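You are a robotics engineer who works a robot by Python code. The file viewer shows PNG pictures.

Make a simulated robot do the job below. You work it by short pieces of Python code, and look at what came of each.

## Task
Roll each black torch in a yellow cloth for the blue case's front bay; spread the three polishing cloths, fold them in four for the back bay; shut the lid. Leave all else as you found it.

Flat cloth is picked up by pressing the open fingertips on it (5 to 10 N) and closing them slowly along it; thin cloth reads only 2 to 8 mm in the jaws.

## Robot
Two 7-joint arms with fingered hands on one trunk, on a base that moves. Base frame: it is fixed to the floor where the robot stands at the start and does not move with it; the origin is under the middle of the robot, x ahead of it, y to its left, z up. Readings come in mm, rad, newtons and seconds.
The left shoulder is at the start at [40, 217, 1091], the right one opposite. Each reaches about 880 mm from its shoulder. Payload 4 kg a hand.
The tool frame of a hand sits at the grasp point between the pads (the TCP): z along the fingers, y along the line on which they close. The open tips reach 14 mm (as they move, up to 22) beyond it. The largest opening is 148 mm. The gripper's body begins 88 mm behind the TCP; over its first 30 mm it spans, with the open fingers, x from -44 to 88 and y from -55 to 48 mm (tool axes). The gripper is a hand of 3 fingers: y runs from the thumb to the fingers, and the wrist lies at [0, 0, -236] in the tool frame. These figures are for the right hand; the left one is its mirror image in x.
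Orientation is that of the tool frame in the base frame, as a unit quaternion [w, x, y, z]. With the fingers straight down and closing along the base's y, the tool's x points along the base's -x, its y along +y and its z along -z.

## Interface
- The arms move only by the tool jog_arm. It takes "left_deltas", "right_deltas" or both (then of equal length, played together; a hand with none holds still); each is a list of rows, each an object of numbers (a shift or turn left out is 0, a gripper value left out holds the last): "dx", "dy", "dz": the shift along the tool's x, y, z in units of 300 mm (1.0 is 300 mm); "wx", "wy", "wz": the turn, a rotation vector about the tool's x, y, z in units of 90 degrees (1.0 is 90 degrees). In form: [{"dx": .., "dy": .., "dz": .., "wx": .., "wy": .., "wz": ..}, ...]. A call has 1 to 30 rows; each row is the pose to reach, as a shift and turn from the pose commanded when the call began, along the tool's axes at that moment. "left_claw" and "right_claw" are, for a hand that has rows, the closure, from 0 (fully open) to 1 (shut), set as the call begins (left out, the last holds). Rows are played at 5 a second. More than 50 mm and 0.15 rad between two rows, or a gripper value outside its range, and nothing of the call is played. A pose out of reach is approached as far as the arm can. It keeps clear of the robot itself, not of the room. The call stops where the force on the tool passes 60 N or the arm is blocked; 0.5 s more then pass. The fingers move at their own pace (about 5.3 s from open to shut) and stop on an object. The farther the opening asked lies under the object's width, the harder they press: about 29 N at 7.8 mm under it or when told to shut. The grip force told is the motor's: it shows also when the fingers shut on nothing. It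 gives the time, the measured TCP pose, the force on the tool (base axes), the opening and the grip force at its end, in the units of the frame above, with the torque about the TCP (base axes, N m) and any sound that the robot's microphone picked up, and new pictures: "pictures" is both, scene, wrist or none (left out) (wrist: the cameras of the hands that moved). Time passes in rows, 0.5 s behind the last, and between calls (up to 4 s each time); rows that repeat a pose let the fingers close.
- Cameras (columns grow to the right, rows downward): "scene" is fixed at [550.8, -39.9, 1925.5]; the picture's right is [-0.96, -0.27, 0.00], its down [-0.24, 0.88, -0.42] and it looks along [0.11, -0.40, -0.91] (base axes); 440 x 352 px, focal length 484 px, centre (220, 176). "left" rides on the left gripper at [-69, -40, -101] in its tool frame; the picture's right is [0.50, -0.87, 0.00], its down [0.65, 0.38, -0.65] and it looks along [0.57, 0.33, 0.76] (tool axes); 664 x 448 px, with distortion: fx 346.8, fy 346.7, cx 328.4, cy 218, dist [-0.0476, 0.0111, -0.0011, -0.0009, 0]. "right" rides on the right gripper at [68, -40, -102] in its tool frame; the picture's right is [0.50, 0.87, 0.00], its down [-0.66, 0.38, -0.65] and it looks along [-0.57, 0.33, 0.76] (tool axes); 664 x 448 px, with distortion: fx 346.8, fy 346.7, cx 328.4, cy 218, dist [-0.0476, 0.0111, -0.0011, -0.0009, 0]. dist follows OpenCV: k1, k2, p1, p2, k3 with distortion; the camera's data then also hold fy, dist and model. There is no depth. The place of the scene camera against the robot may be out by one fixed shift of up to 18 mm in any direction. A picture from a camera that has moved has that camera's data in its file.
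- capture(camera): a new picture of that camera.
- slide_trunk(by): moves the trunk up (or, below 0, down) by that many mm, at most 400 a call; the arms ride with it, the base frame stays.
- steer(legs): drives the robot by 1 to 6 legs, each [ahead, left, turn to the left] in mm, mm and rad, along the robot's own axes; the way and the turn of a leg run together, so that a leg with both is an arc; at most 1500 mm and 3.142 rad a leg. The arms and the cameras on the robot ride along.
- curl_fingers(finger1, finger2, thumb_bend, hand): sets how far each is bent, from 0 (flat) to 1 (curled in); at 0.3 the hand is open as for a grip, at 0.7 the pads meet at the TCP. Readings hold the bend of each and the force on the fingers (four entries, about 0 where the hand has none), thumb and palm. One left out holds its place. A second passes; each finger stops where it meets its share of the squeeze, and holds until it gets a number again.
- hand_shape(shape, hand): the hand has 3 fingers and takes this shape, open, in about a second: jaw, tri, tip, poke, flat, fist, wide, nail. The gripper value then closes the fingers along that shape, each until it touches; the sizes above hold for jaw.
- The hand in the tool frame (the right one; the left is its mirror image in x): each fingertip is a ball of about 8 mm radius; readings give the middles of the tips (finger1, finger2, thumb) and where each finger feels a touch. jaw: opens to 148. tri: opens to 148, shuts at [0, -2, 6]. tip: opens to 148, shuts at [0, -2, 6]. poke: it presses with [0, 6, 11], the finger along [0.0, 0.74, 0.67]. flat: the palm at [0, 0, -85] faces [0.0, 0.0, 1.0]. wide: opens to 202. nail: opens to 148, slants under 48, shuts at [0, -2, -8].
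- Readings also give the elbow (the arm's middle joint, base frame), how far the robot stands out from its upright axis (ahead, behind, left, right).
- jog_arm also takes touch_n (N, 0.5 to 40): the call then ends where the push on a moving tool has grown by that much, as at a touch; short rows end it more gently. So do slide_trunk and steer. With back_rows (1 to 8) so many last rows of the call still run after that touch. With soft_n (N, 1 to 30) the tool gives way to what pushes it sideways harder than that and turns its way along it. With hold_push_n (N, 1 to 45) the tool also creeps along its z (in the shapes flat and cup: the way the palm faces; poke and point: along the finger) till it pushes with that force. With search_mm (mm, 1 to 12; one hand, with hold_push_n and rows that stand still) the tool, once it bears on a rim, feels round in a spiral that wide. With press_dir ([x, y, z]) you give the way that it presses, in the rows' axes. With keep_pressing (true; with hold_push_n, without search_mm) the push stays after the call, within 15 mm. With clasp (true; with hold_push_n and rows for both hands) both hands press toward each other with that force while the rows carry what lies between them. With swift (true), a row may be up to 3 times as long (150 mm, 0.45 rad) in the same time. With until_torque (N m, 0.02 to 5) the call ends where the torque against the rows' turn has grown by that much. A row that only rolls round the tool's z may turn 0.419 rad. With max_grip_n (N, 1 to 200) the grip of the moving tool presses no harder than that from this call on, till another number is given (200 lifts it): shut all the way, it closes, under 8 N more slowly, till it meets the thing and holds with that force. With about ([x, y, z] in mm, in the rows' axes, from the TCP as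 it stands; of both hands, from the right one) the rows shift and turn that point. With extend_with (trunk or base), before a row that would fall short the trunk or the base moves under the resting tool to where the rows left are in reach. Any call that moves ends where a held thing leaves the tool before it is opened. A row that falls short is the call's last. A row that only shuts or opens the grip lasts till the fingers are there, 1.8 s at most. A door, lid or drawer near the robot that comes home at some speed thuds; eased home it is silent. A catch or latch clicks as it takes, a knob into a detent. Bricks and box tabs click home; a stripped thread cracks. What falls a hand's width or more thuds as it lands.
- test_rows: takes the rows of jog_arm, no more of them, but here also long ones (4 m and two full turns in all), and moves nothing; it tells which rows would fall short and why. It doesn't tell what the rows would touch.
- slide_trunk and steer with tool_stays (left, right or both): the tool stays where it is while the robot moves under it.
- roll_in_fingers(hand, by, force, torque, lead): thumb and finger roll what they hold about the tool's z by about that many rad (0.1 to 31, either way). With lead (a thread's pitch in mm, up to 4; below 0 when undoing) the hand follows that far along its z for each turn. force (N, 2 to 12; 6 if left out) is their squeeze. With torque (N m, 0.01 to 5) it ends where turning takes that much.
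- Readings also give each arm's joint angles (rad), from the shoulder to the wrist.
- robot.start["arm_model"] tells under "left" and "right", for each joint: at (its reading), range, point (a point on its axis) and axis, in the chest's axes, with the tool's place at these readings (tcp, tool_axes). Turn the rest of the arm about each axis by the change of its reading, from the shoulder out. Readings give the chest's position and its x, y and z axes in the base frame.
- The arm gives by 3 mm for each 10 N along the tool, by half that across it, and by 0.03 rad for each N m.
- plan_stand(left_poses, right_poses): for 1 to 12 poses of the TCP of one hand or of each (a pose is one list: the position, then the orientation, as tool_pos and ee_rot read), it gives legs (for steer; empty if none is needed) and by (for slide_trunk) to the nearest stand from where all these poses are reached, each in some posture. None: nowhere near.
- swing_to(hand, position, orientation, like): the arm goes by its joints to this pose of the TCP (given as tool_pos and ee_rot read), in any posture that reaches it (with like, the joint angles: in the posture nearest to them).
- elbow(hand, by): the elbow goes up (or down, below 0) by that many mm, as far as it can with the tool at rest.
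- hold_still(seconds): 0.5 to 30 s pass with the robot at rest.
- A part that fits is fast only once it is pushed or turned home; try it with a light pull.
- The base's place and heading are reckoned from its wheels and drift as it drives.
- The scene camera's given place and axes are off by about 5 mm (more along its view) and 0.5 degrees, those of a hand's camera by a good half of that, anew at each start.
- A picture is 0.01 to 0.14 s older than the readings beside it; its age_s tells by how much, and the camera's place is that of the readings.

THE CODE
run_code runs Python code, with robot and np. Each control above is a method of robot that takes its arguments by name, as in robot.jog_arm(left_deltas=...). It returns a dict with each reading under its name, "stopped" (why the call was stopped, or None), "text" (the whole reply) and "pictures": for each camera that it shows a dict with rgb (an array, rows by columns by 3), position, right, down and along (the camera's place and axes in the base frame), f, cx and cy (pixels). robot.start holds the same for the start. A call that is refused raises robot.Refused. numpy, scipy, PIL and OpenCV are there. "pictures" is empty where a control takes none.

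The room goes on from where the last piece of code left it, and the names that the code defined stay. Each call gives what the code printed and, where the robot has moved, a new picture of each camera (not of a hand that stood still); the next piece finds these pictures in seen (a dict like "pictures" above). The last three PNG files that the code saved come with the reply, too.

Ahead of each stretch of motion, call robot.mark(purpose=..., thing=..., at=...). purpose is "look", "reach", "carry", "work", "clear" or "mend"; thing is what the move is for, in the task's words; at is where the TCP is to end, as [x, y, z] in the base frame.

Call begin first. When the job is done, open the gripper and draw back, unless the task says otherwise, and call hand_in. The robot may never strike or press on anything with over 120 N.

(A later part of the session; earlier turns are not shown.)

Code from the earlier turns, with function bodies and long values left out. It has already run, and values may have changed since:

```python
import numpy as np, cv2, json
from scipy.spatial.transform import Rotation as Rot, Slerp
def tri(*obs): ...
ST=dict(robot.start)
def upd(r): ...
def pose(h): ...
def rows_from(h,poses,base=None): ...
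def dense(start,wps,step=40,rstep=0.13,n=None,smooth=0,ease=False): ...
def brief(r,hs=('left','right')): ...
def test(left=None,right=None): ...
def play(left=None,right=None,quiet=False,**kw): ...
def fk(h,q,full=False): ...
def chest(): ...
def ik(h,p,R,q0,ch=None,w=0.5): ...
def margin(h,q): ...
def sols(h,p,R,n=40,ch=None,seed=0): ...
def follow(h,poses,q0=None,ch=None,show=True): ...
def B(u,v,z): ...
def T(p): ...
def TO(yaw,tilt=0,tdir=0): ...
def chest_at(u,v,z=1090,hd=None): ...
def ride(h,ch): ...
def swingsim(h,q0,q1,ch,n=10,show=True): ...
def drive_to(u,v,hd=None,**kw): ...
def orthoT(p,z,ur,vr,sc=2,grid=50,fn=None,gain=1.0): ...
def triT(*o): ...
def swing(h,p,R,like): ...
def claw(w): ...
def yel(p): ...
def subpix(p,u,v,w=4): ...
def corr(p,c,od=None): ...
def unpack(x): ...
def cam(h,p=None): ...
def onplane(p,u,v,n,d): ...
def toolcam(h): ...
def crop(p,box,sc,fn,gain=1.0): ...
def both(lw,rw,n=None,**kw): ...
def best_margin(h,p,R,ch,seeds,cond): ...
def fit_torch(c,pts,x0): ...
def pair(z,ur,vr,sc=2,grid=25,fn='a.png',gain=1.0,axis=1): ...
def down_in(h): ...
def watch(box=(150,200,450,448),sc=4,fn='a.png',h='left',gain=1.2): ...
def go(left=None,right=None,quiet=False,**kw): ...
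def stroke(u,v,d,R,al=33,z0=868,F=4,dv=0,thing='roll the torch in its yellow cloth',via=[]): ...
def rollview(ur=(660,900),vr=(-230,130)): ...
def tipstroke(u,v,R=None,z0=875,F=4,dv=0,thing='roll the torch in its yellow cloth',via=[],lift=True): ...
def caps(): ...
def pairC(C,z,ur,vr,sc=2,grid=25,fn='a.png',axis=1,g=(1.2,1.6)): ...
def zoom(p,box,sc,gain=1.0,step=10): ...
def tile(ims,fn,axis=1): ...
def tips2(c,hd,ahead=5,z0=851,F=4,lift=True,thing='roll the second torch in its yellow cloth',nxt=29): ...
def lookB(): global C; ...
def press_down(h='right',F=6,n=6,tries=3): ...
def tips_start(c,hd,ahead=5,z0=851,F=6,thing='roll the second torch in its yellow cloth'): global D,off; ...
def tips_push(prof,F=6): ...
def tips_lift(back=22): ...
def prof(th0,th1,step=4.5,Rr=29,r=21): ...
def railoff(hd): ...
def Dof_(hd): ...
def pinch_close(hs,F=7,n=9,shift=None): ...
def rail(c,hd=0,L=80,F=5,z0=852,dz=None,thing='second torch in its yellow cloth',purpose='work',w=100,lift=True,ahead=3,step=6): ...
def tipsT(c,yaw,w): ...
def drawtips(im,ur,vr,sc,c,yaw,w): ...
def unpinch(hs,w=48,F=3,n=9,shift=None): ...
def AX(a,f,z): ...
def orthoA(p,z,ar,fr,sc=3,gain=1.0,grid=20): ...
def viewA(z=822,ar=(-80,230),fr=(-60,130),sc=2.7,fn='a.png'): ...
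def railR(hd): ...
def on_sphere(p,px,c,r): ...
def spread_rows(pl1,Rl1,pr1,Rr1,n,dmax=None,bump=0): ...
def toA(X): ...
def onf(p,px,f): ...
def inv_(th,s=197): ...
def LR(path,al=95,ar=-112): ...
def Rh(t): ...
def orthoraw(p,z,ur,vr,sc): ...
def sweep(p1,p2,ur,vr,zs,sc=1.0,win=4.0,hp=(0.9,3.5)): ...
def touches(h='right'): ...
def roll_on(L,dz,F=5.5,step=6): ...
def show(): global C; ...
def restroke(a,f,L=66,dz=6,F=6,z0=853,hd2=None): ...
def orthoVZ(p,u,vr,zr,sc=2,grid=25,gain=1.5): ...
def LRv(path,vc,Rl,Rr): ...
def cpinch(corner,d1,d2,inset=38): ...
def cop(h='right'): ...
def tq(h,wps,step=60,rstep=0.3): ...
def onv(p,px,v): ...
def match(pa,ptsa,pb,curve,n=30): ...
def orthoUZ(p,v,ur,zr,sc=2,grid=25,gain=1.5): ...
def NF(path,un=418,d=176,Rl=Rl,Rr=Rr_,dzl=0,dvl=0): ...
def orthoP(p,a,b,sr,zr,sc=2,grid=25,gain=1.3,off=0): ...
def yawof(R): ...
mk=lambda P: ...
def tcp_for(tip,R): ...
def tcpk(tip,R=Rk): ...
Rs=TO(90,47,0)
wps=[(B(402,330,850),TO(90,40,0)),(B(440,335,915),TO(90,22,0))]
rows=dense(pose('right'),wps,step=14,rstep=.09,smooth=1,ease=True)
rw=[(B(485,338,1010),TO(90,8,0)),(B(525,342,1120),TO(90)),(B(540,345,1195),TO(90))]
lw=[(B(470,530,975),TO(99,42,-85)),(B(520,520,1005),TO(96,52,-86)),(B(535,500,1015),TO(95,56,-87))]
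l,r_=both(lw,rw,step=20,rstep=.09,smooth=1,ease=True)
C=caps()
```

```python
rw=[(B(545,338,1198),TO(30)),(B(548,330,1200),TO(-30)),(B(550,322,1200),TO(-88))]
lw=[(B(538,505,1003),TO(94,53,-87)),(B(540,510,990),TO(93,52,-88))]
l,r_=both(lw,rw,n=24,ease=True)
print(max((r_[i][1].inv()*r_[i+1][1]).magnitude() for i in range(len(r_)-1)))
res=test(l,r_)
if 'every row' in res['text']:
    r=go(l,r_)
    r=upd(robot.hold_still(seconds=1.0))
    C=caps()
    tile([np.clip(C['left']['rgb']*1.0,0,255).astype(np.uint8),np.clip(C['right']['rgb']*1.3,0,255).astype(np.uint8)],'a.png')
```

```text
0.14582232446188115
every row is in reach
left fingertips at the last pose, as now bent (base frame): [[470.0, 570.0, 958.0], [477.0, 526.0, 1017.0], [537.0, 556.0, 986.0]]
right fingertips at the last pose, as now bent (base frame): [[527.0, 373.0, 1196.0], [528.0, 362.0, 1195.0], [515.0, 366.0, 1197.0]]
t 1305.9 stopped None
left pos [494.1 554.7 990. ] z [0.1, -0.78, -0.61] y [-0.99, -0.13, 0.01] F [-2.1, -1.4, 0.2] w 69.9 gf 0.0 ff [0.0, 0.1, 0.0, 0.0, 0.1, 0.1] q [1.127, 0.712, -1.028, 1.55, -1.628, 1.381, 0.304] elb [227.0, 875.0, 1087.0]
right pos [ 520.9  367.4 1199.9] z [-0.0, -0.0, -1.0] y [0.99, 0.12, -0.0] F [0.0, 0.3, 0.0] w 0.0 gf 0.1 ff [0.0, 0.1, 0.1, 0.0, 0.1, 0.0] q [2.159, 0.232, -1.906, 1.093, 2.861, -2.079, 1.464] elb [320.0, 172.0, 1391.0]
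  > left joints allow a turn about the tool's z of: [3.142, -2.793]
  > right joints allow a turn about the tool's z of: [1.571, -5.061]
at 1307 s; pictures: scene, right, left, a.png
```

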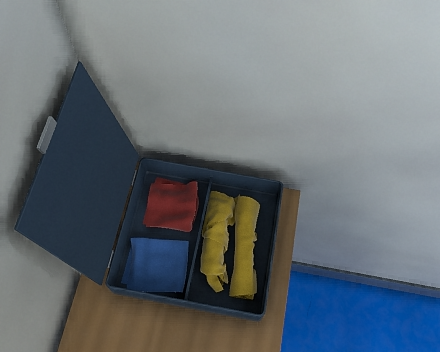

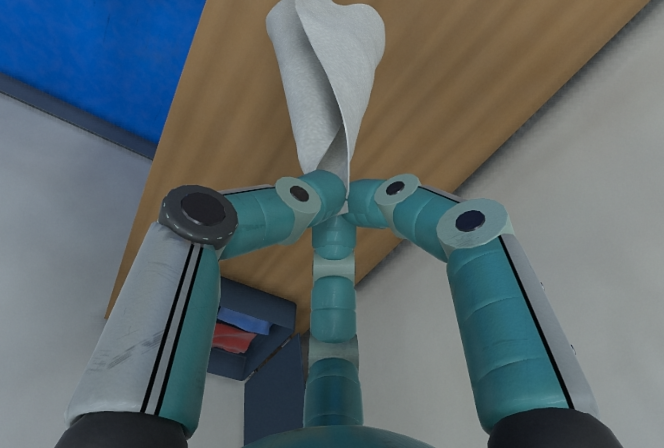

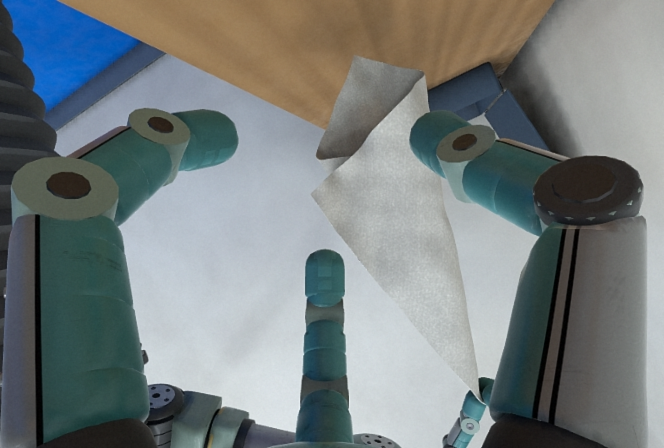

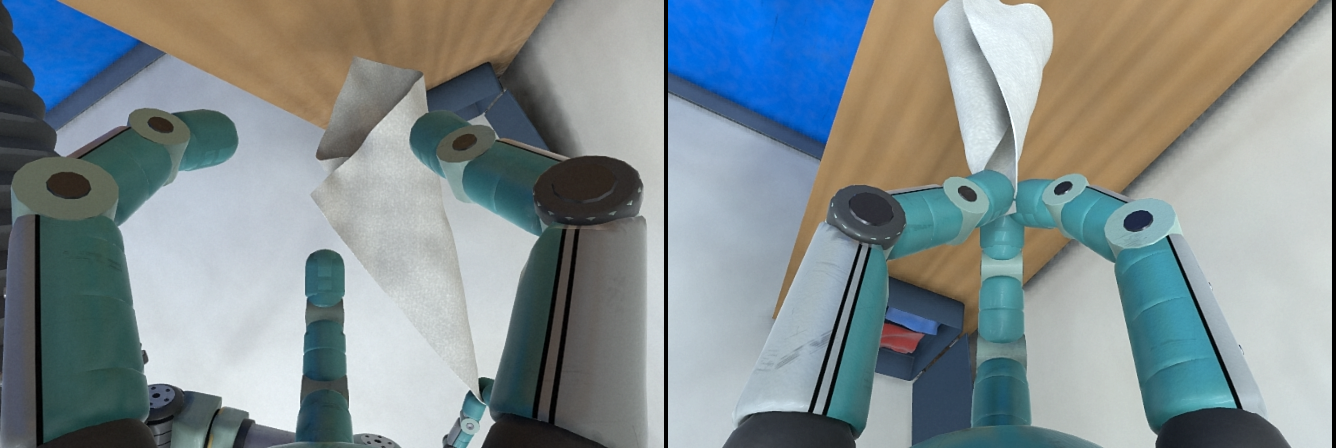

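```python
print('corner',triT((C['left'],311,194),(C['right'],296,0)))
print('top hem');match(C['right'],[(297,20),(305,42),(320,68),(335,98),(344,130),(348,160)],C['left'],[(311,194),(350,247),(400,305),(440,352),(478,398)])
print('side hem');match(C['right'],[(315,0),(335,2),(360,4),(378,13),(385,35)],C['left'],[(311,194),(335,170),(358,150),(385,115),(410,88),(423,74)])
print('inner');match(C['right'],[(285,2),(270,12),(266,28),(278,60),(290,110)],C['left'],[(355,56),(345,85),(330,125),(317,157),(335,158),(352,154)])
tile([zoom(C['left'],(280,40,460,280),3,1.1,20),zoom(C['right'],(240,0,410,190),3.8,1.3,20)],'a.png')
print(T(C['left']['position']),T(C['right']['position']))
```

```text
corner (array([497. , 338.2, 971.2]), [12.9, 12.9])
top hem
(297, 20) [386.0, 289.0] [514.0, 342.0, 1071.0] [0.1, 0.1]
(305, 42) [407.0, 313.0] [522.0, 340.0, 1097.0] [0.1, 0.1]
(320, 68) [432.0, 342.0] [532.0, 341.0, 1127.0] [0.1, 0.1]
(335, 98) [453.0, 368.0] [541.0, 341.0, 1154.0] [0.1, 0.1]
(344, 130) [468.0, 385.0] [546.0, 338.0, 1173.0] [0.1, 0.1]
(348, 160) [478.0, 398.0] [550.0, 334.0, 1189.0] [0.0, 0.0]
side hem
(315, 0) [345.0, 162.0] [523.0, 341.0, 957.0] [0.2, 0.2]
(335, 2) [359.0, 149.0] [539.0, 348.0, 953.0] [0.2, 0.2]
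(360, 4) [377.0, 126.0] [560.0, 358.0, 944.0] [0.2, 0.2]
(378, 13) [395.0, 104.0] [579.0, 360.0, 936.0] [0.0, 0.0]
(385, 35) [415.0, 83.0] [599.0, 347.0, 925.0] [0.0, 0.0]
inner
(285, 2) [319.0, 151.0] [502.0, 322.0, 936.0] [0.1, 0.1]
(270, 12) [317.0, 157.0] [494.0, 307.0, 937.0] [0.1, 0.1]
(266, 28) [320.0, 149.0] [496.0, 291.0, 928.0] [0.1, 0.1]
(278, 60) [336.0, 110.0] [522.0, 258.0, 890.0] [0.1, 0.1]
(290, 110) [355.0, 56.0] [566.0, 183.0, 819.0] [5.1, 5.1]
[574.1 632.4 998.3] [ 506.6  389.1 1302.7]
at 1307 s; pictures: a.png
```

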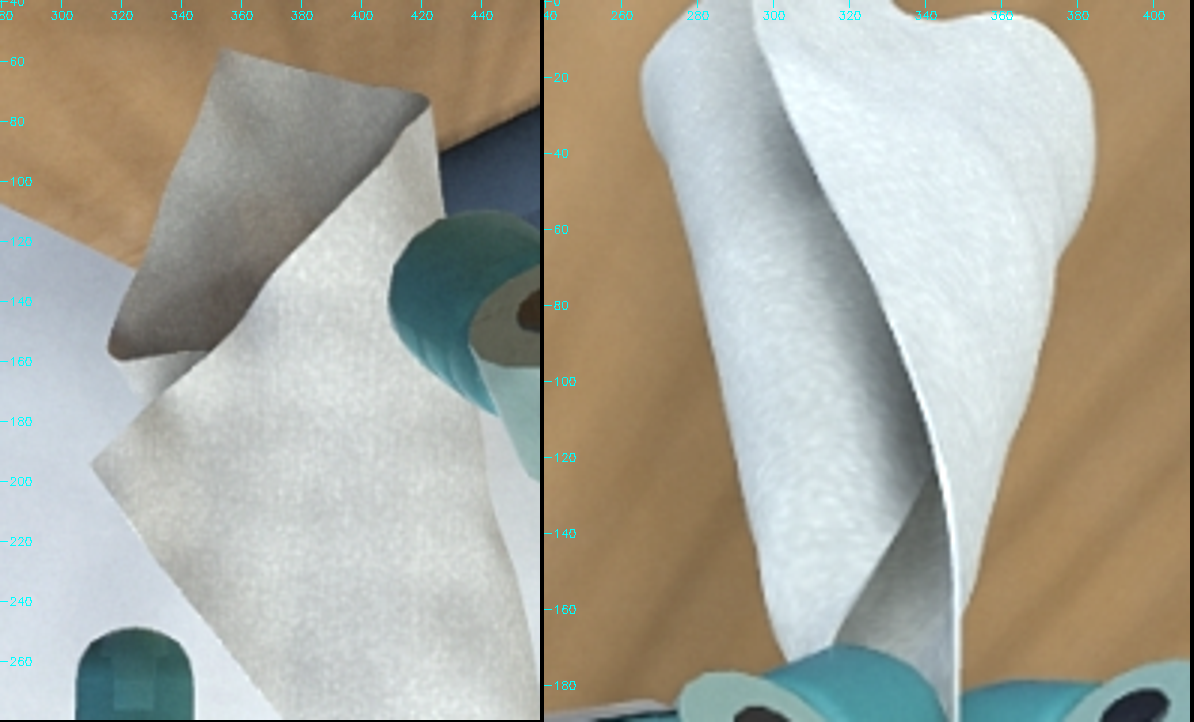

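```python
print(onv(C['left'],(311,194),340))
Rg=TO(125,70,-55)
rw=[(B(550,322,1200),TO(-143))]
lw=[(B(505,465,1000),TO(112,63,-68)),(B(500,424,1006),Rg)]
l,r_=both(lw,rw,n=10,ease=True)
robot.mark(purpose='reach',thing='white polishing cloth, second corner',at=[float(x) for x in B(540,368,983)])
res=test(l,r_)
if 'every row' in res['text']:
    r=go(l,r_,left_claw=claw(44))
    r=upd(robot.hold_still(seconds=0.8))
    C=caps()
    tile([np.clip(C['left']['rgb']*1.0,0,255).astype(np.uint8),np.clip(C['right']['rgb']*1.3,0,255).astype(np.uint8)],'a.png')
```

```text
[484.1, 340.0, 970.2]
every row is in reach
left fingertips at the last pose, as now bent (base frame): [[441.0, 458.0, 969.0], [456.0, 439.0, 1039.0], [498.0, 489.0, 1004.0]]
right fingertips at the last pose, as now bent (base frame): [[529.0, 360.0, 1196.0], [518.0, 358.0, 1195.0], [518.0, 370.0, 1198.0]]
t 1309.9 stopped None
left pos [ 461.9  465.1 1006.1] z [0.6, -0.72, -0.35] y [-0.77, -0.64, 0.0] F [0.0, -1.3, 0.6] w 42.9 gf 0.1 ff [0.0, 0.0, 0.0, 0.1, 0.0, 0.0] q [0.75, 0.654, -0.878, 2.185, -2.609, 0.942, 1.621] elb [179.0, 856.0, 989.0]
right pos [ 520.8  367.5 1200.7] z [-0.0, -0.0, -1.0] y [0.67, -0.75, -0.0] F [0.6, -0.1, 0.0] w 0.0 gf 0.1 ff [0.0, 0.1, 0.0, 0.0, 0.0, 0.1] q [2.173, 0.227, -1.934, 1.087, 2.875, -2.059, 2.402] elb [318.0, 173.0, 1394.0]
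  > left joints allow a turn about the tool's z of: [5.236, -2.269]
  > right joints allow a turn about the tool's z of: [0.524, -5.934]
at 1311 s; pictures: scene, right, left, a.png
```

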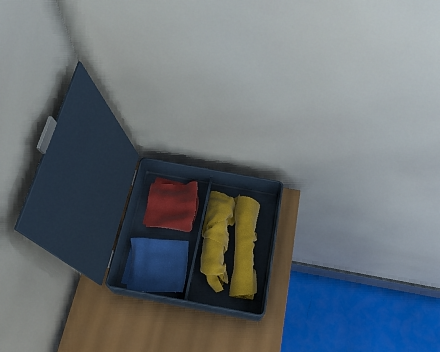

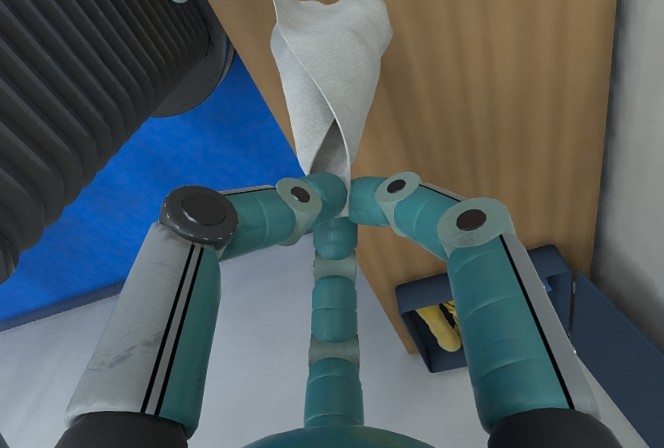

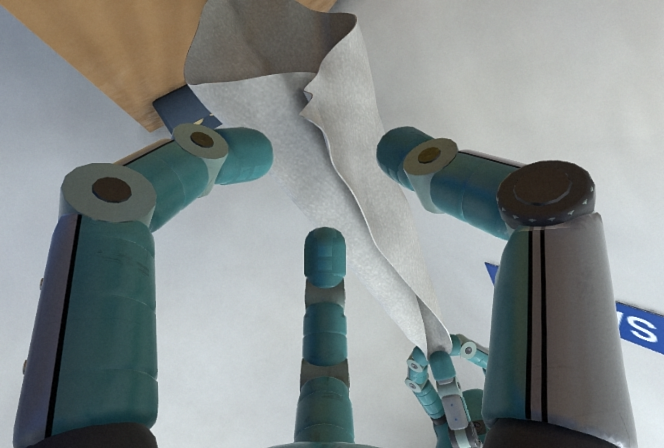

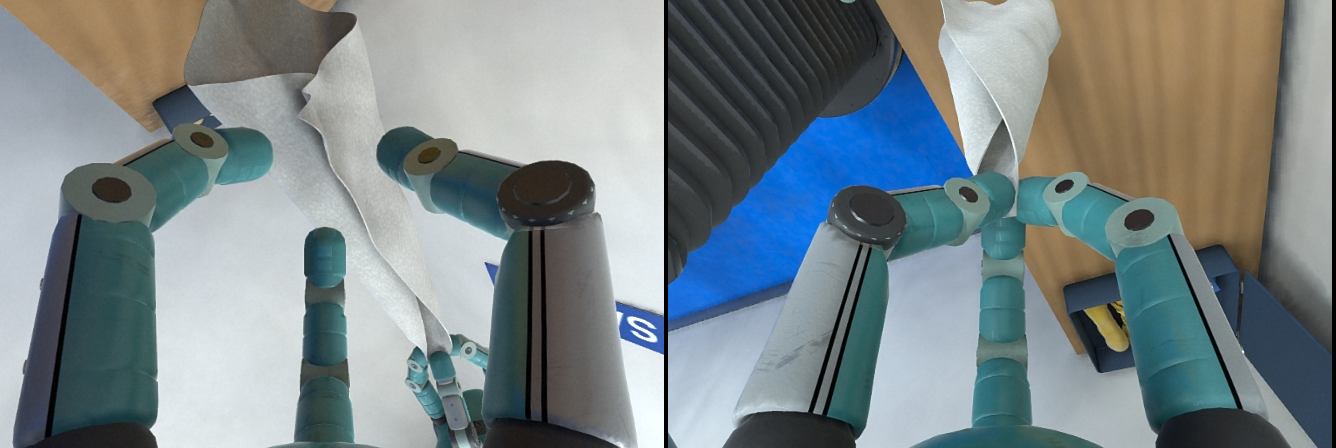

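```python
print('top hem');match(C['right'],[(273,2),(276,20),(285,45),(305,75),(330,105),(345,140)],C['left'],[(300,115),(321,133),(332,163),(352,192),(378,250),(402,280),(447,328)])
print('side hem');match(C['right'],[(290,0),(315,2),(335,3),(365,0),(385,10),(393,32)],C['left'],[(300,115),(311,96),(304,91),(318,72),(322,58),(340,38),(357,18)])
print('inner');match(C['right'],[(272,32),(271,45),(280,75),(293,125)],C['left'],[(207,0),(195,35),(185,70),(188,85),(230,137),(270,180)])
tile([zoom(C['left'],(170,0,440,260),2.9,1.1,20),zoom(C['right'],(240,0,410,190),3.4,1.3,20)],'a.png')
print(T(C['left']['position']),T(C['right']['position']))
```

```text
top hem
(273, 2) [356.0, 200.0] [530.0, 373.0, 1028.0] [0.1, 0.1]
(276, 20) [371.0, 234.0] [531.0, 365.0, 1053.0] [0.1, 0.1]
(285, 45) [402.0, 280.0] [538.0, 357.0, 1095.0] [0.2, 0.2]
(305, 75) [400.0, 278.0] [544.0, 341.0, 1104.0] [0.9, 0.9]
(330, 105) [400.0, 278.0] [551.0, 323.0, 1114.0] [0.4, 0.4]
(345, 140) [438.0, 318.0] [561.0, 325.0, 1164.0] [2.5, 2.5]
side hem
(290, 0) [305.0, 106.0] [533.0, 364.0, 972.0] [0.1, 0.1]
(315, 2) [315.0, 76.0] [551.0, 353.0, 960.0] [0.0, 0.0]
(335, 3) [324.0, 55.0] [566.0, 345.0, 951.0] [0.0, 0.0]
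(365, 0) [346.0, 31.0] [591.0, 335.0, 943.0] [0.0, 0.0]
(385, 10) [351.0, 26.0] [606.0, 320.0, 939.0] [0.0, 0.0]
(393, 32) [341.0, 37.0] [607.0, 299.0, 939.0] [0.1, 0.1]
inner
(272, 32) [189.0, 57.0] [497.0, 341.0, 921.0] [0.0, 0.0]
(271, 45) [186.0, 77.0] [491.0, 332.0, 927.0] [0.0, 0.0]
(280, 75) [267.0, 177.0] [504.0, 320.0, 998.0] [0.1, 0.1]
(293, 125) [270.0, 180.0] [504.0, 279.0, 1007.0] [7.9, 7.9]
[465.3 543.8 977.5] [ 580.3  395.9 1303.4]
at 1311 s; pictures: a.png
```

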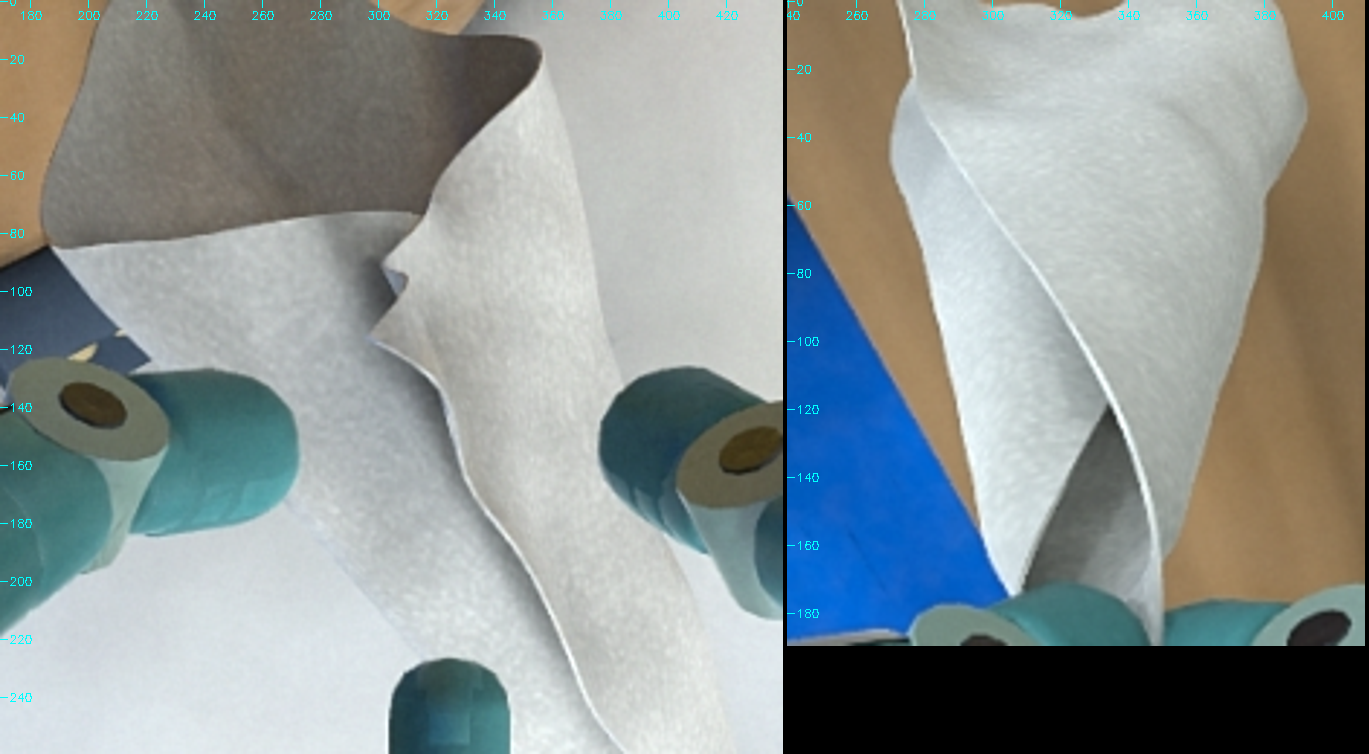

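```python
print([onv(C['left'],(298,116),v) for v in(395,385,375)])
cn=np.array(onv(C['left'],(298,116),385))
g=cn+np.array([.574*19,-.819*19,12])
tg=B(*g)-Rg.apply([0,0,6])+Rg.apply([0,5,0]);print(g,T(tg))
rows=dense(pose('left'),[(tg-Rg.apply([0,0,30]),Rg),(tg,Rg)],step=12,ease=True)
if 'every row' in test(left=rows)['text']:
    r=go(left=rows,left_claw=claw(38))
Cp=C;C=caps()
tile([zoom(C['left'],(180,20,480,320),2.4,1.1,20),zoom(C['right'],(220,0,410,190),3.2,1.3,20)],'a.png')
```

```text
[[516.1, 395.0, 975.3], [519.6, 385.0, 975.2], [523.0, 375.0, 975.0]]
[530.5 369.4 987.2] [523.2 371.2 989.3]
every row is in reach
left fingertips at the last pose, as now bent (base frame): [[477.0, 407.0, 963.0], [488.0, 394.0, 1011.0], [517.0, 430.0, 988.0]]
t 1313.1 stopped None
left pos [490.4 414.2 990. ] z [0.61, -0.72, -0.34] y [-0.77, -0.64, -0.0] F [-0.6, -1.7, 0.4] w 38.5 gf 0.1 ff [0.0, 0.0, 0.0, 0.0, 0.0, 0.0] q [0.763, 0.483, -0.918, 2.053, -2.723, 0.965, 1.604] elb [206.0, 803.0, 968.0]
  > left joints allow a turn about the tool's z of: [5.061, -2.094]
at 1313 s; pictures: scene, left, a.png
```

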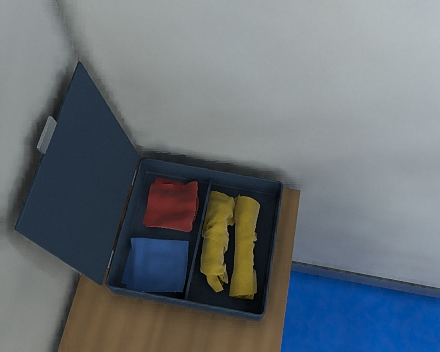

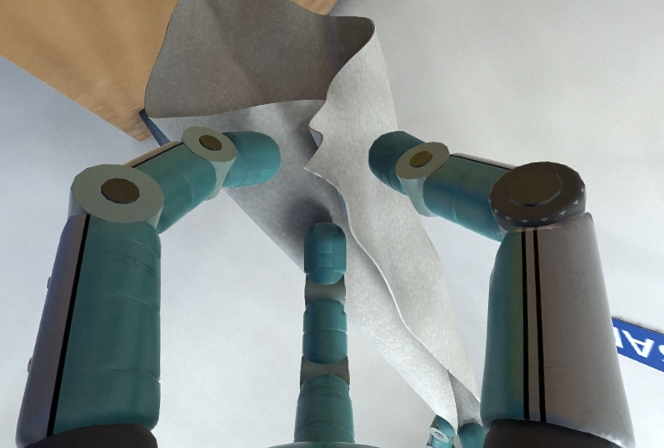

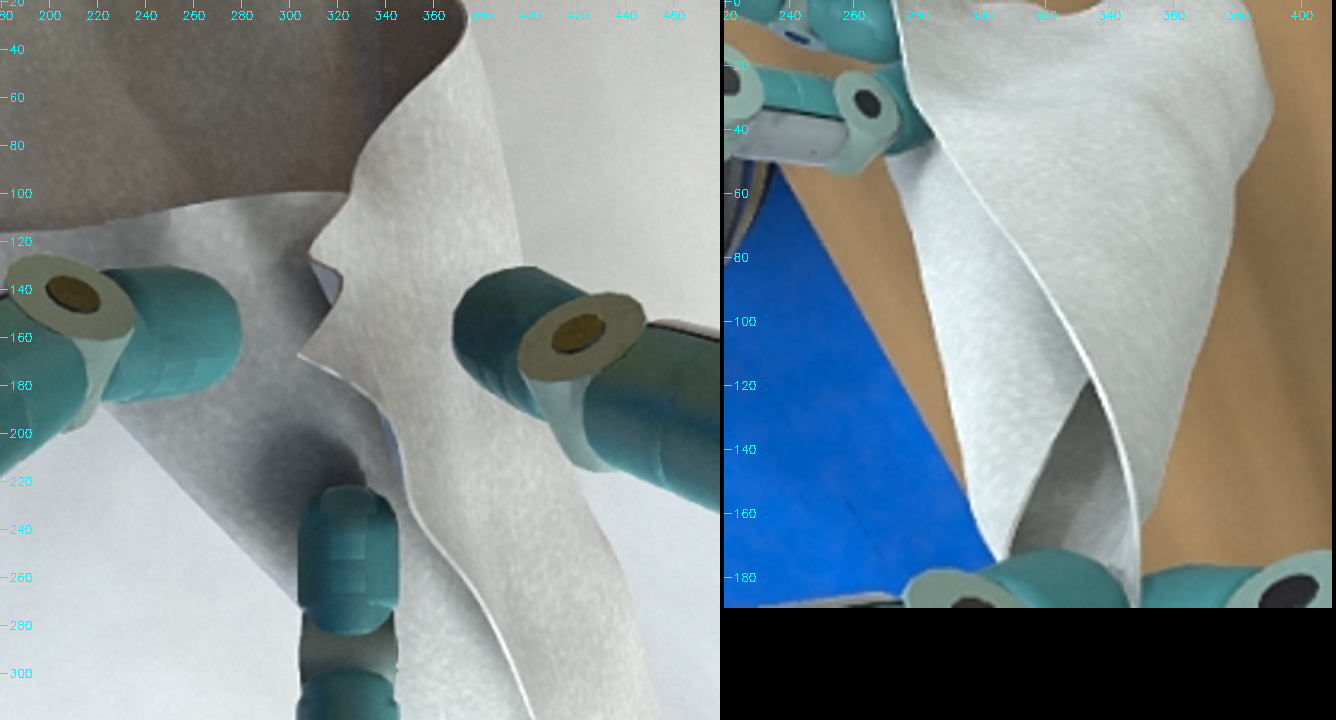

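```python
p,R=pose('left')
for a,b in[((298,116),(304,167)),((310,96),(322,136)),((302,90),(309,125)),((321,133),(338,186)),((332,165),(350,228)),((318,72),(326,100))]:
    X,e=tri((Cp['left'],*a),(C['left'],*b));print(np.round(T(X)).tolist(),e,'tool',np.round(R.inv().apply(X-p)).tolist())
```

```text
[522.0, 379.0, 975.0] [0.1, 0.1] tool [-17.0, -3.0, -2.0]
[533.0, 377.0, 969.0] [0.2, 0.2] tool [-19.0, -11.0, 8.0]
[535.0, 366.0, 964.0] [0.1, 0.1] tool [-20.0, -6.0, 19.0]
[530.0, 374.0, 988.0] [0.3, 0.3] tool [-2.0, -7.0, 2.0]
[528.0, 370.0, 1005.0] [0.2, 0.2] tool [16.0, -3.0, -2.0]
[549.0, 361.0, 960.0] [0.9, 0.9] tool [-21.0, -14.0, 32.0]
at 1313 s; pictures: none, as the robot has not moved
```

```python
rows=[(p+R.apply([0,-2*min(1,s/14),s]),R) for s in(6,11,14,14,14,14,14)]
r=go(left=rows,left_claw=1.0,max_grip_n=20)
C=caps()
tile([zoom(C['left'],(180,20,480,320),2.4,1.1,20),zoom(C['right'],(220,0,410,190),3.2,1.3,20)],'a.png')
```

```text
t 1315.0 stopped None
left pos [500.1 405.5 984.8] z [0.61, -0.72, -0.34] y [-0.77, -0.64, -0.0] F [-0.9, -1.6, 0.9] w 0.0 gf 10.7 ff [0.0, 0.0, 0.0, 0.0, 0.1, 0.0] q [0.773, 0.457, -0.935, 2.004, -2.719, 0.939, 1.6] elb [211.0, 794.0, 969.0]
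  > left joints allow a turn about the tool's z of: [5.061, -2.269]
at 1315 s; pictures: scene, left, a.png
```

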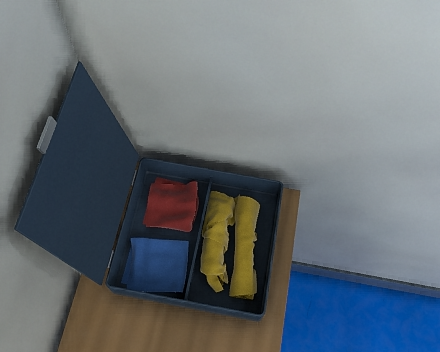

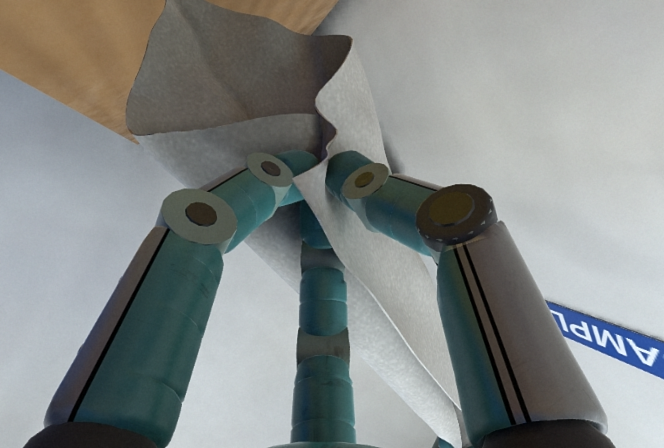

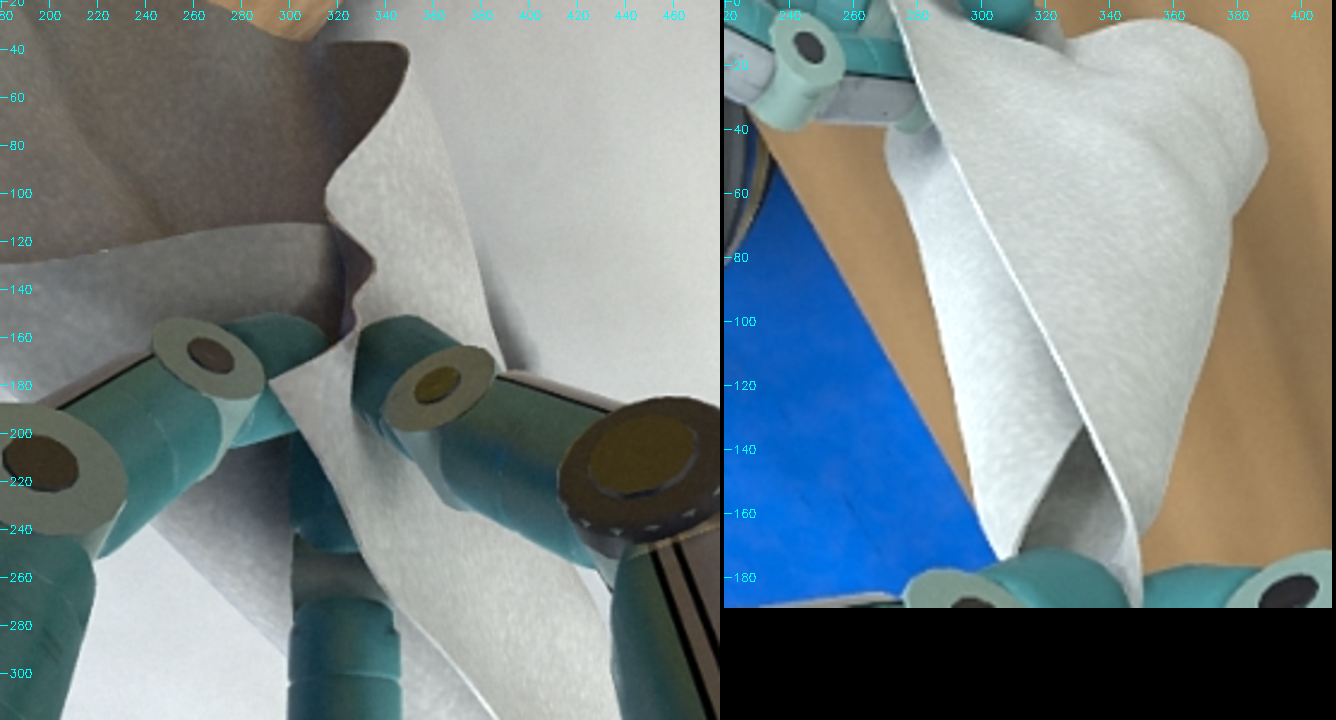

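```python
robot.mark(purpose='work',thing='white polishing cloth (spread)',at=[float(x) for x in B(406,315,1066)])
r=drive_to(70,335)
print(T(pose('left')[0]),T(pose('right')[0]))
RlN,RrF=TO(180),TO(0)
l,r_=spread_rows(B(406,318,1070),RlN,B(602,318,1070),RrF,28)
print([round(np.linalg.norm(a[0]-b[0])) for a,b in zip(l,r_)][::3],max((r_[i][1].inv()*r_[i+1][1]).magnitude() for i in range(len(r_)-1)))
print([np.round(T(a[0])).tolist() for a in l][::4])
res=test(l,r_)
```

```text
t 1317.1 stopped None
left pos [588.9 337.  985.7] z [0.61, -0.72, -0.34] y [-0.76, -0.65, -0.0] F [-0.6, -1.9, 1.0] w 0.0 gf 19.7 ff [0.0, 0.1, 0.1, 0.1, 0.1, 0.0] q [0.771, 0.457, -0.934, 2.005, -2.721, 0.941, 1.602] elb [300.0, 724.0, 969.0]
right pos [ 609.3  298.5 1201.6] z [-0.0, -0.0, -1.0] y [0.67, -0.74, -0.0] F [0.3, -0.3, -0.3] w 0.0 gf 0.1 ff [0.0, 0.1, 0.0, 0.0, 0.0, 0.0] q [2.175, 0.23, -1.934, 1.096, 2.871, -2.054, 2.403] elb [409.0, 102.0, 1395.0]
robot [42.8, 344.1, 0.085] [ 71.9 339.2   0. ] [47.3, 345.6, 1197.7]
[615.4 285.8 985.7] [ 632.4  245.7 1201.6]
[220, 217, 213, 207, 202, 198, 196, 196, 196, 196] 0.14209763795654698
[[612.0, 286.0, 986.0], [594.0, 290.0, 987.0], [558.0, 296.0, 992.0], [504.0, 303.0, 1009.0], [455.0, 308.0, 1036.0], [426.0, 313.0, 1057.0], [412.0, 316.0, 1066.0]]
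left hand would fall short: row 6, 7, 8, 9, 10, 11, 12, 13, 14, 15, 16, 17, 18 (row 6: joint 5 at its end (1 is at the shoulder); short by 6.0 mm and 0.035 rad; another posture of the arm reaches the last pose; with extend_with the robot looks for a place from which the rows are in reach)
left fingertips at the last pose, as now bent (base frame): [[372.0, 345.0, 1060.0], [385.0, 346.0, 1062.0], [378.0, 358.0, 1062.0]]
right fingertips at the last pose, as now bent (base frame): [[570.0, 379.0, 1065.0], [581.0, 375.0, 1064.0], [574.0, 366.0, 1068.0]]
at 1317 s; pictures: scene, right, left
```

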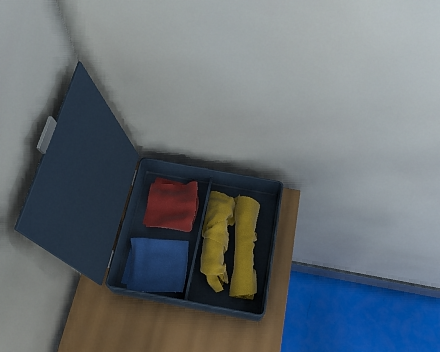

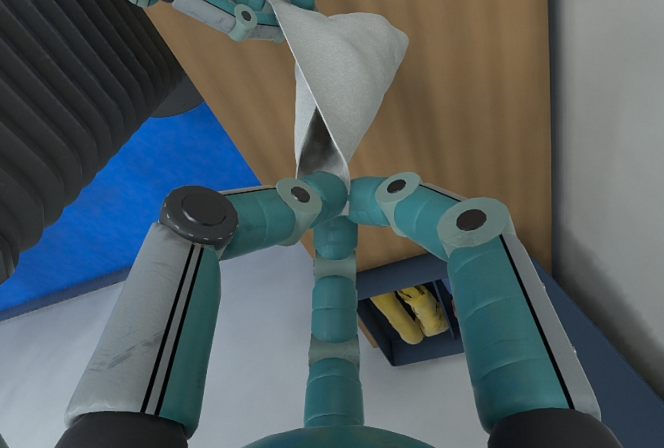

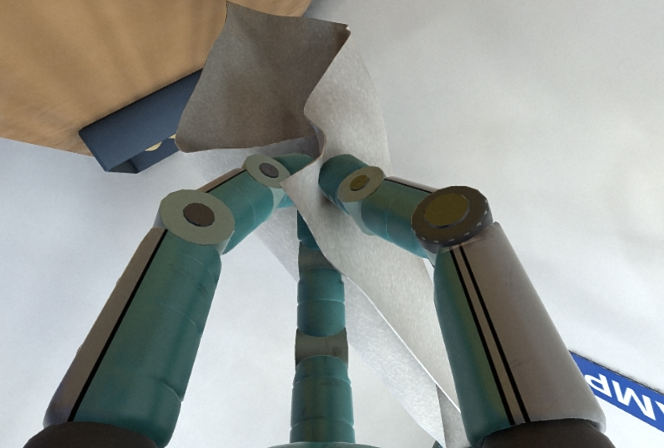

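```python
def pair_rows(keys,n,ts=None):
    """keys: list of (pl,Rl,pr,Rr) after the present poses; the line between the hands turns, its length is blended"""
    K=[(*pose('left'),*pose('right'))]+keys;ts=np.linspace(0,1,len(K)) if ts is None else np.array(ts)
    M=np.array([(k[0]+k[2])/2 for k in K]);D=np.array([k[0]-k[2] for k in K]);L=np.linalg.norm(D,axis=1);D=D/L[:,None]
    from scipy.interpolate import CubicSpline
    fm,fd=CubicSpline(ts,M,bc_type='natural'),CubicSpline(ts,D,bc_type='natural')
    sl=Slerp(ts,Rot.concatenate([k[1] for k in K]));sr=Slerp(ts,Rot.concatenate([k[3] for k in K]));l=[];r=[]
    for k in range(1,n+1):
        t=k/n;t=float(np.clip(t-0.3*np.sin(2*np.pi*t)/(2*np.pi),0,1));d=fd(t);d=d/np.linalg.norm(d)*np.interp(t,ts,L);m=fm(t)
        l.append((m+d/2,sl(t)));r.append((m-d/2,sr(t)))
    return l,r
keys=[(B(560,395,1050),TO(135,22,-75),B(625,228,1130),TO(-72)),(B(406,318,1070),RlN,B(602,318,1070),RrF)]
l,r_=pair_rows(keys,28)
print([round(np.linalg.norm(a[0]-b[0])) for a,b in zip(l,r_)][::3],max((r_[i][1].inv()*r_[i+1][1]).magnitude() for i in range(len(r_)-1)))
print([np.round(T(a[0])).tolist() for a in l][::4]);print([np.round(T(a[0])).tolist() for a in r_][::4])
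res=test(l,r_)
```

```text
[219, 215, 211, 205, 198, 196, 196, 196, 196, 196] 0.11646230217732284
[[614.0, 295.0, 988.0], [605.0, 333.0, 1001.0], [593.0, 370.0, 1024.0], [569.0, 393.0, 1046.0], [523.0, 395.0, 1056.0], [465.0, 373.0, 1062.0], [424.0, 339.0, 1068.0]]
[[633.0, 242.0, 1200.0], [633.0, 229.0, 1186.0], [631.0, 220.0, 1162.0], [626.0, 225.0, 1136.0], [624.0, 238.0, 1116.0], [624.0, 264.0, 1097.0], [615.0, 298.0, 1080.0]]
every row is in reach
left fingertips at the last pose, as now bent (base frame): [[372.0, 345.0, 1060.0], [385.0, 346.0, 1062.0], [378.0, 358.0, 1062.0]]
right fingertips at the last pose, as now bent (base frame): [[570.0, 379.0, 1065.0], [581.0, 375.0, 1064.0], [574.0, 366.0, 1068.0]]
at 1321 s; pictures: scene
```

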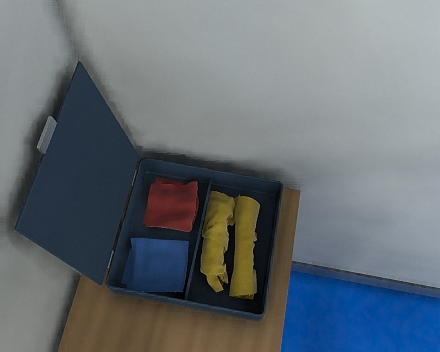

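```python
r=go(l,r_)
C=caps()
tile([np.clip(C['left']['rgb']*1.2,0,255).astype(np.uint8),np.clip(C['right']['rgb']*1.3,0,255).astype(np.uint8)],'a.png')
tile([orthoUZ(C['left'],318,(360,660),(800,1100),2,25,1.2)],'b.png')
```

```text
t 1329.1 stopped None
left pos [ 378.6  350.6 1069.2] z [-0.0, 0.0, -1.0] y [0.08, -1.0, -0.0] F [-1.0, 0.6, 0.1] w 0.0 gf 19.5 ff [0.1, 0.1, 0.0, 0.0, 0.0, 0.0] q [1.583, 0.112, -1.197, 2.056, -2.316, 2.436, 2.609] elb [428.0, 607.0, 1213.0]
right pos [ 574.   367.3 1069.1] z [0.0, 0.0, -1.0] y [-0.09, 1.0, 0.0] F [0.5, -0.4, -0.1] w 0.0 gf 0.1 ff [0.0, 0.1, 0.0, 0.0, 0.0, 0.0] q [1.625, 0.197, -1.286, 1.398, 2.466, -2.381, 0.534] elb [466.0, 120.0, 1226.0]
  > left joints allow a turn about the tool's z of: [5.76, -0.698]
  > right joints allow a turn about the tool's z of: [3.316, -3.84]
at 1329 s; pictures: scene, right, left, a.png, b.png
```

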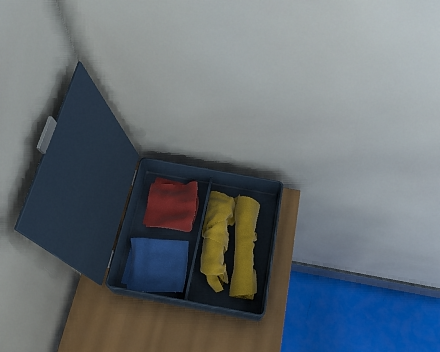

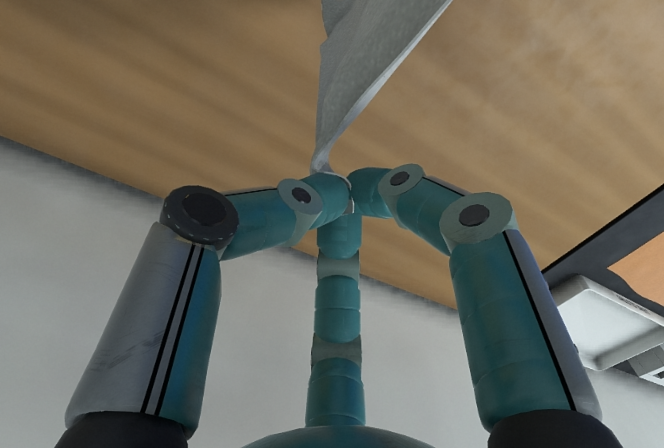

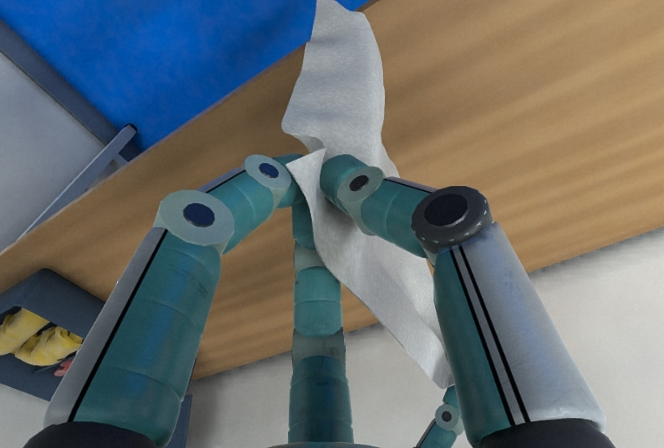

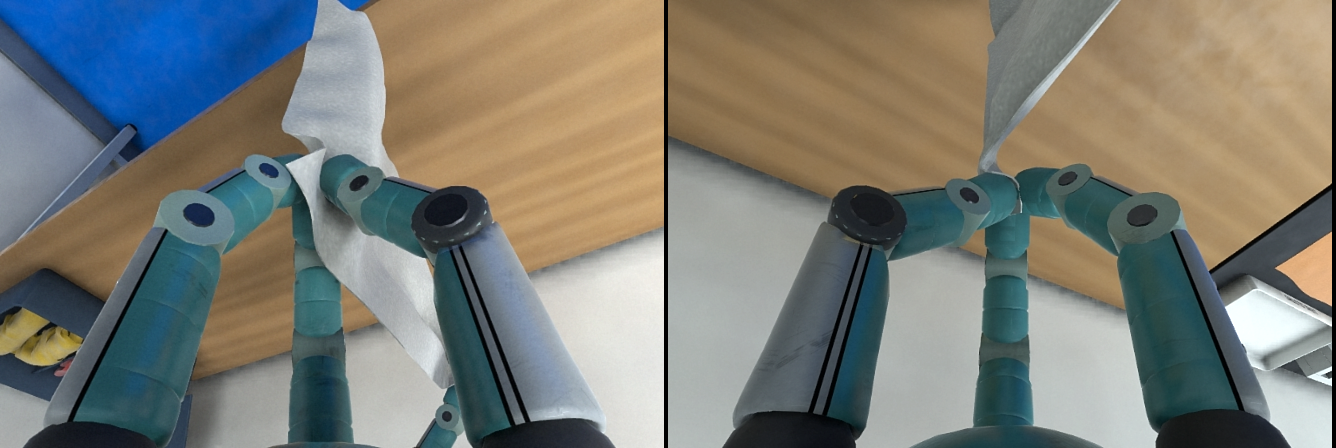

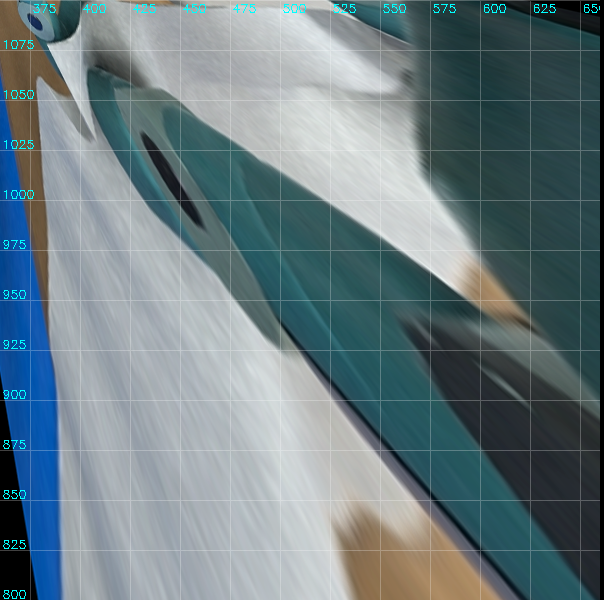

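```python
path=[(312,1052,0,0),(297,1028,0,2),(222,945,6,7),(130,857,14,13),(92,833,19,16),(68,826,22,17)]
lw=[(B(406,v,z),TO(180,t,90)) for v,z,t,e in path];rw=[(B(600.5,v-e,z+1),TO(0,t,90)) for v,z,t,e in path]
l,r_=both(lw,rw,step=19,smooth=1,ease=True)
print(len(l),[round(np.linalg.norm(a[0]-b[0])) for a,b in zip(l,r_)][::3])
robot.mark(purpose='work',thing='white polishing cloth (spread)',at=[float(x) for x in l[-1][0]])
res=test(l,r_)
if 'every row' in res['text']:
    r=go(l,r_)
    C=caps()
    pairC(C,803,(350,680),(10,340),2,25,'a.png',g=(1.1,1.4))
```

```text
23 [195, 195, 195, 195, 195, 195, 195, 195]
left hand would fall short: row 17, 18, 19, 20, 21, 22, 23 (row 17: joint 2 at its end (1 is at the shoulder); short by 15.0 mm and 0.017 rad; no clear posture reaches the last pose from here; it does with the base 0.0 mm ahead and -200.0 to the left; with extend_with the robot looks for a place from which the rows are in reach)
left fingertips at the last pose, as now bent (base frame): [[393.0, 99.0, 817.0], [404.0, 99.0, 817.0], [399.0, 112.0, 823.0]]
right fingertips at the last pose, as now bent (base frame): [[587.0, 113.0, 826.0], [600.0, 113.0, 825.0], [594.0, 101.0, 825.0]]
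at 1329 s; pictures: scene
```

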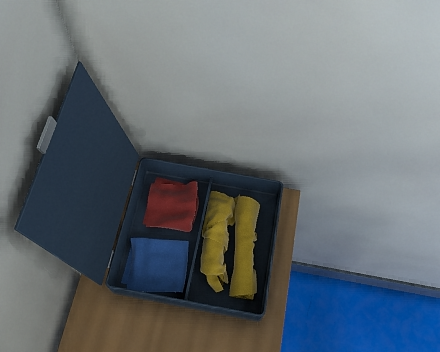

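```python
def zl(sh,tl,tr):
    lw=[(B(406,v+sh,z),TO(180,abs(t/22*tl),90 if tl>0 else -90)) for v,z,t,e in path];rw=[(B(600.5,v+sh-e,z+1),TO(0,t/22*tr,90)) for v,z,t,e in path]
    return lw,rw
for sh,tl in[(0,0),(30,0),(45,0),(60,0),(60,12),(75,15)]:
    lw,rw=zl(sh,tl,22)
    print(sh,tl,tq('left',lw+[(B(406,180+sh,905),TO(180,15,-90)),(B(406,270+sh,835),TO(180,35,-90))],step=50)[:110],'|',tq('right',rw+[(B(601,180+sh,905),TO(0,15,-90)),(B(601,300+sh,835),TO(0,30,-90))],step=50)[:110])
```

```text
0 0 left hand would fall short: row 7, 8 (row 7: joint 2 at its end (1 is at the shoulder); short by 10.0 mm and 0 | every row is in reach
30 0 every row is in reach | every row is in reach
45 0 every row is in reach | every row is in reach
60 0 every row is in reach | right hand would fall short: row 14 (row 14: the arm would meet the other arm; short by 9.0 mm and 0.017 rad; 
60 12 left hand would fall short: row 8 (row 8: joint 2 at its end (1 is at the shoulder); short by 18.0 mm and 0.01 | right hand would fall short: row 14 (row 14: the arm would meet the other arm; short by 9.0 mm and 0.017 rad; 
75 15 every row is in reach | right hand would fall short: row 15 (row 15: the arm would meet the other arm; short by 21.0 mm and 0.035 rad;
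at 1330 s; pictures: scene
```

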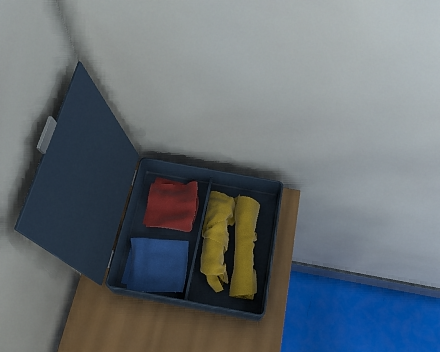

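```python
sh=35
l0=[(B(406,v,z),RlN) for v,z in[(324,1070),(335,1069),(345,1067),(351,1064),(352,1059)]];r0=[(B(601.5,v,z),RrF) for v,z in[(324,1070),(335,1069),(345,1067),(351,1064),(352,1059)]]
lw,rw=zl(sh,0,22)
l=l0+dense(l0[-1],lw,n=22,smooth=1,ease=True);r_=r0+dense(r0[-1],rw,n=22,smooth=1,ease=True)
print([round(np.linalg.norm(a[0]-b[0])) for a,b in zip(l,r_)][::3],[np.round(T(a[0])-T(b[0])).tolist() for a,b in zip(l,r_)][::4])
robot.mark(purpose='work',thing='white polishing cloth (spread)',at=[float(x) for x in l[-1][0]])
res=test(l,r_)
if 'every row' in res['text']:
    r=go(l,r_)
    C=caps()
    pairC(C,803,(350,680),(40,370),2,25,'a.png',g=(1.1,1.4))
```

```text
[195, 195, 195, 195, 195, 195, 195, 195, 195] [[-195.0, 0.0, 0.0], [-196.0, 0.0, 0.0], [-194.0, 4.0, -0.0], [-194.0, 7.0, -0.0], [-194.0, 10.0, -0.0], [-195.0, 13.0, -0.0], [-195.0, 16.0, -1.0]]
every row is in reach
left fingertips at the last pose, as now bent (base frame): [[391.0, 131.0, 818.0], [402.0, 131.0, 819.0], [396.0, 144.0, 819.0]]
right fingertips at the last pose, as now bent (base frame): [[584.0, 148.0, 826.0], [597.0, 147.0, 825.0], [591.0, 136.0, 825.0]]
t 1336.7 stopped None
left pos [396.7 136.7 825.8] z [0.0, -0.0, -1.0] y [0.09, -1.0, 0.0] F [-0.7, 0.2, 0.2] w 0.0 gf 19.9 ff [0.0, 0.0, 0.1, 0.0, 0.0, 0.0] q [1.18, -0.403, -1.614, 1.293, -2.567, 1.915, 2.66] elb [377.0, 419.0, 1073.0]
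right pos [590.6 137.2 826.7] z [-0.03, 0.37, -0.93] y [-0.08, 0.92, 0.38] F [0.1, 1.1, 0.0] w 0.0 gf 0.2 ff [0.0, 0.0, 0.1, 0.0, 0.0, 0.1] q [0.777, 0.679, -0.653, 1.468, 1.936, -1.991, -0.436] elb [343.0, -63.0, 1004.0]
  > left joints allow a turn about the tool's z of: [5.585, -0.175]
  > right joints allow a turn about the tool's z of: [3.665, -2.793]
at 1337 s; pictures: scene, right, left, a.png
```

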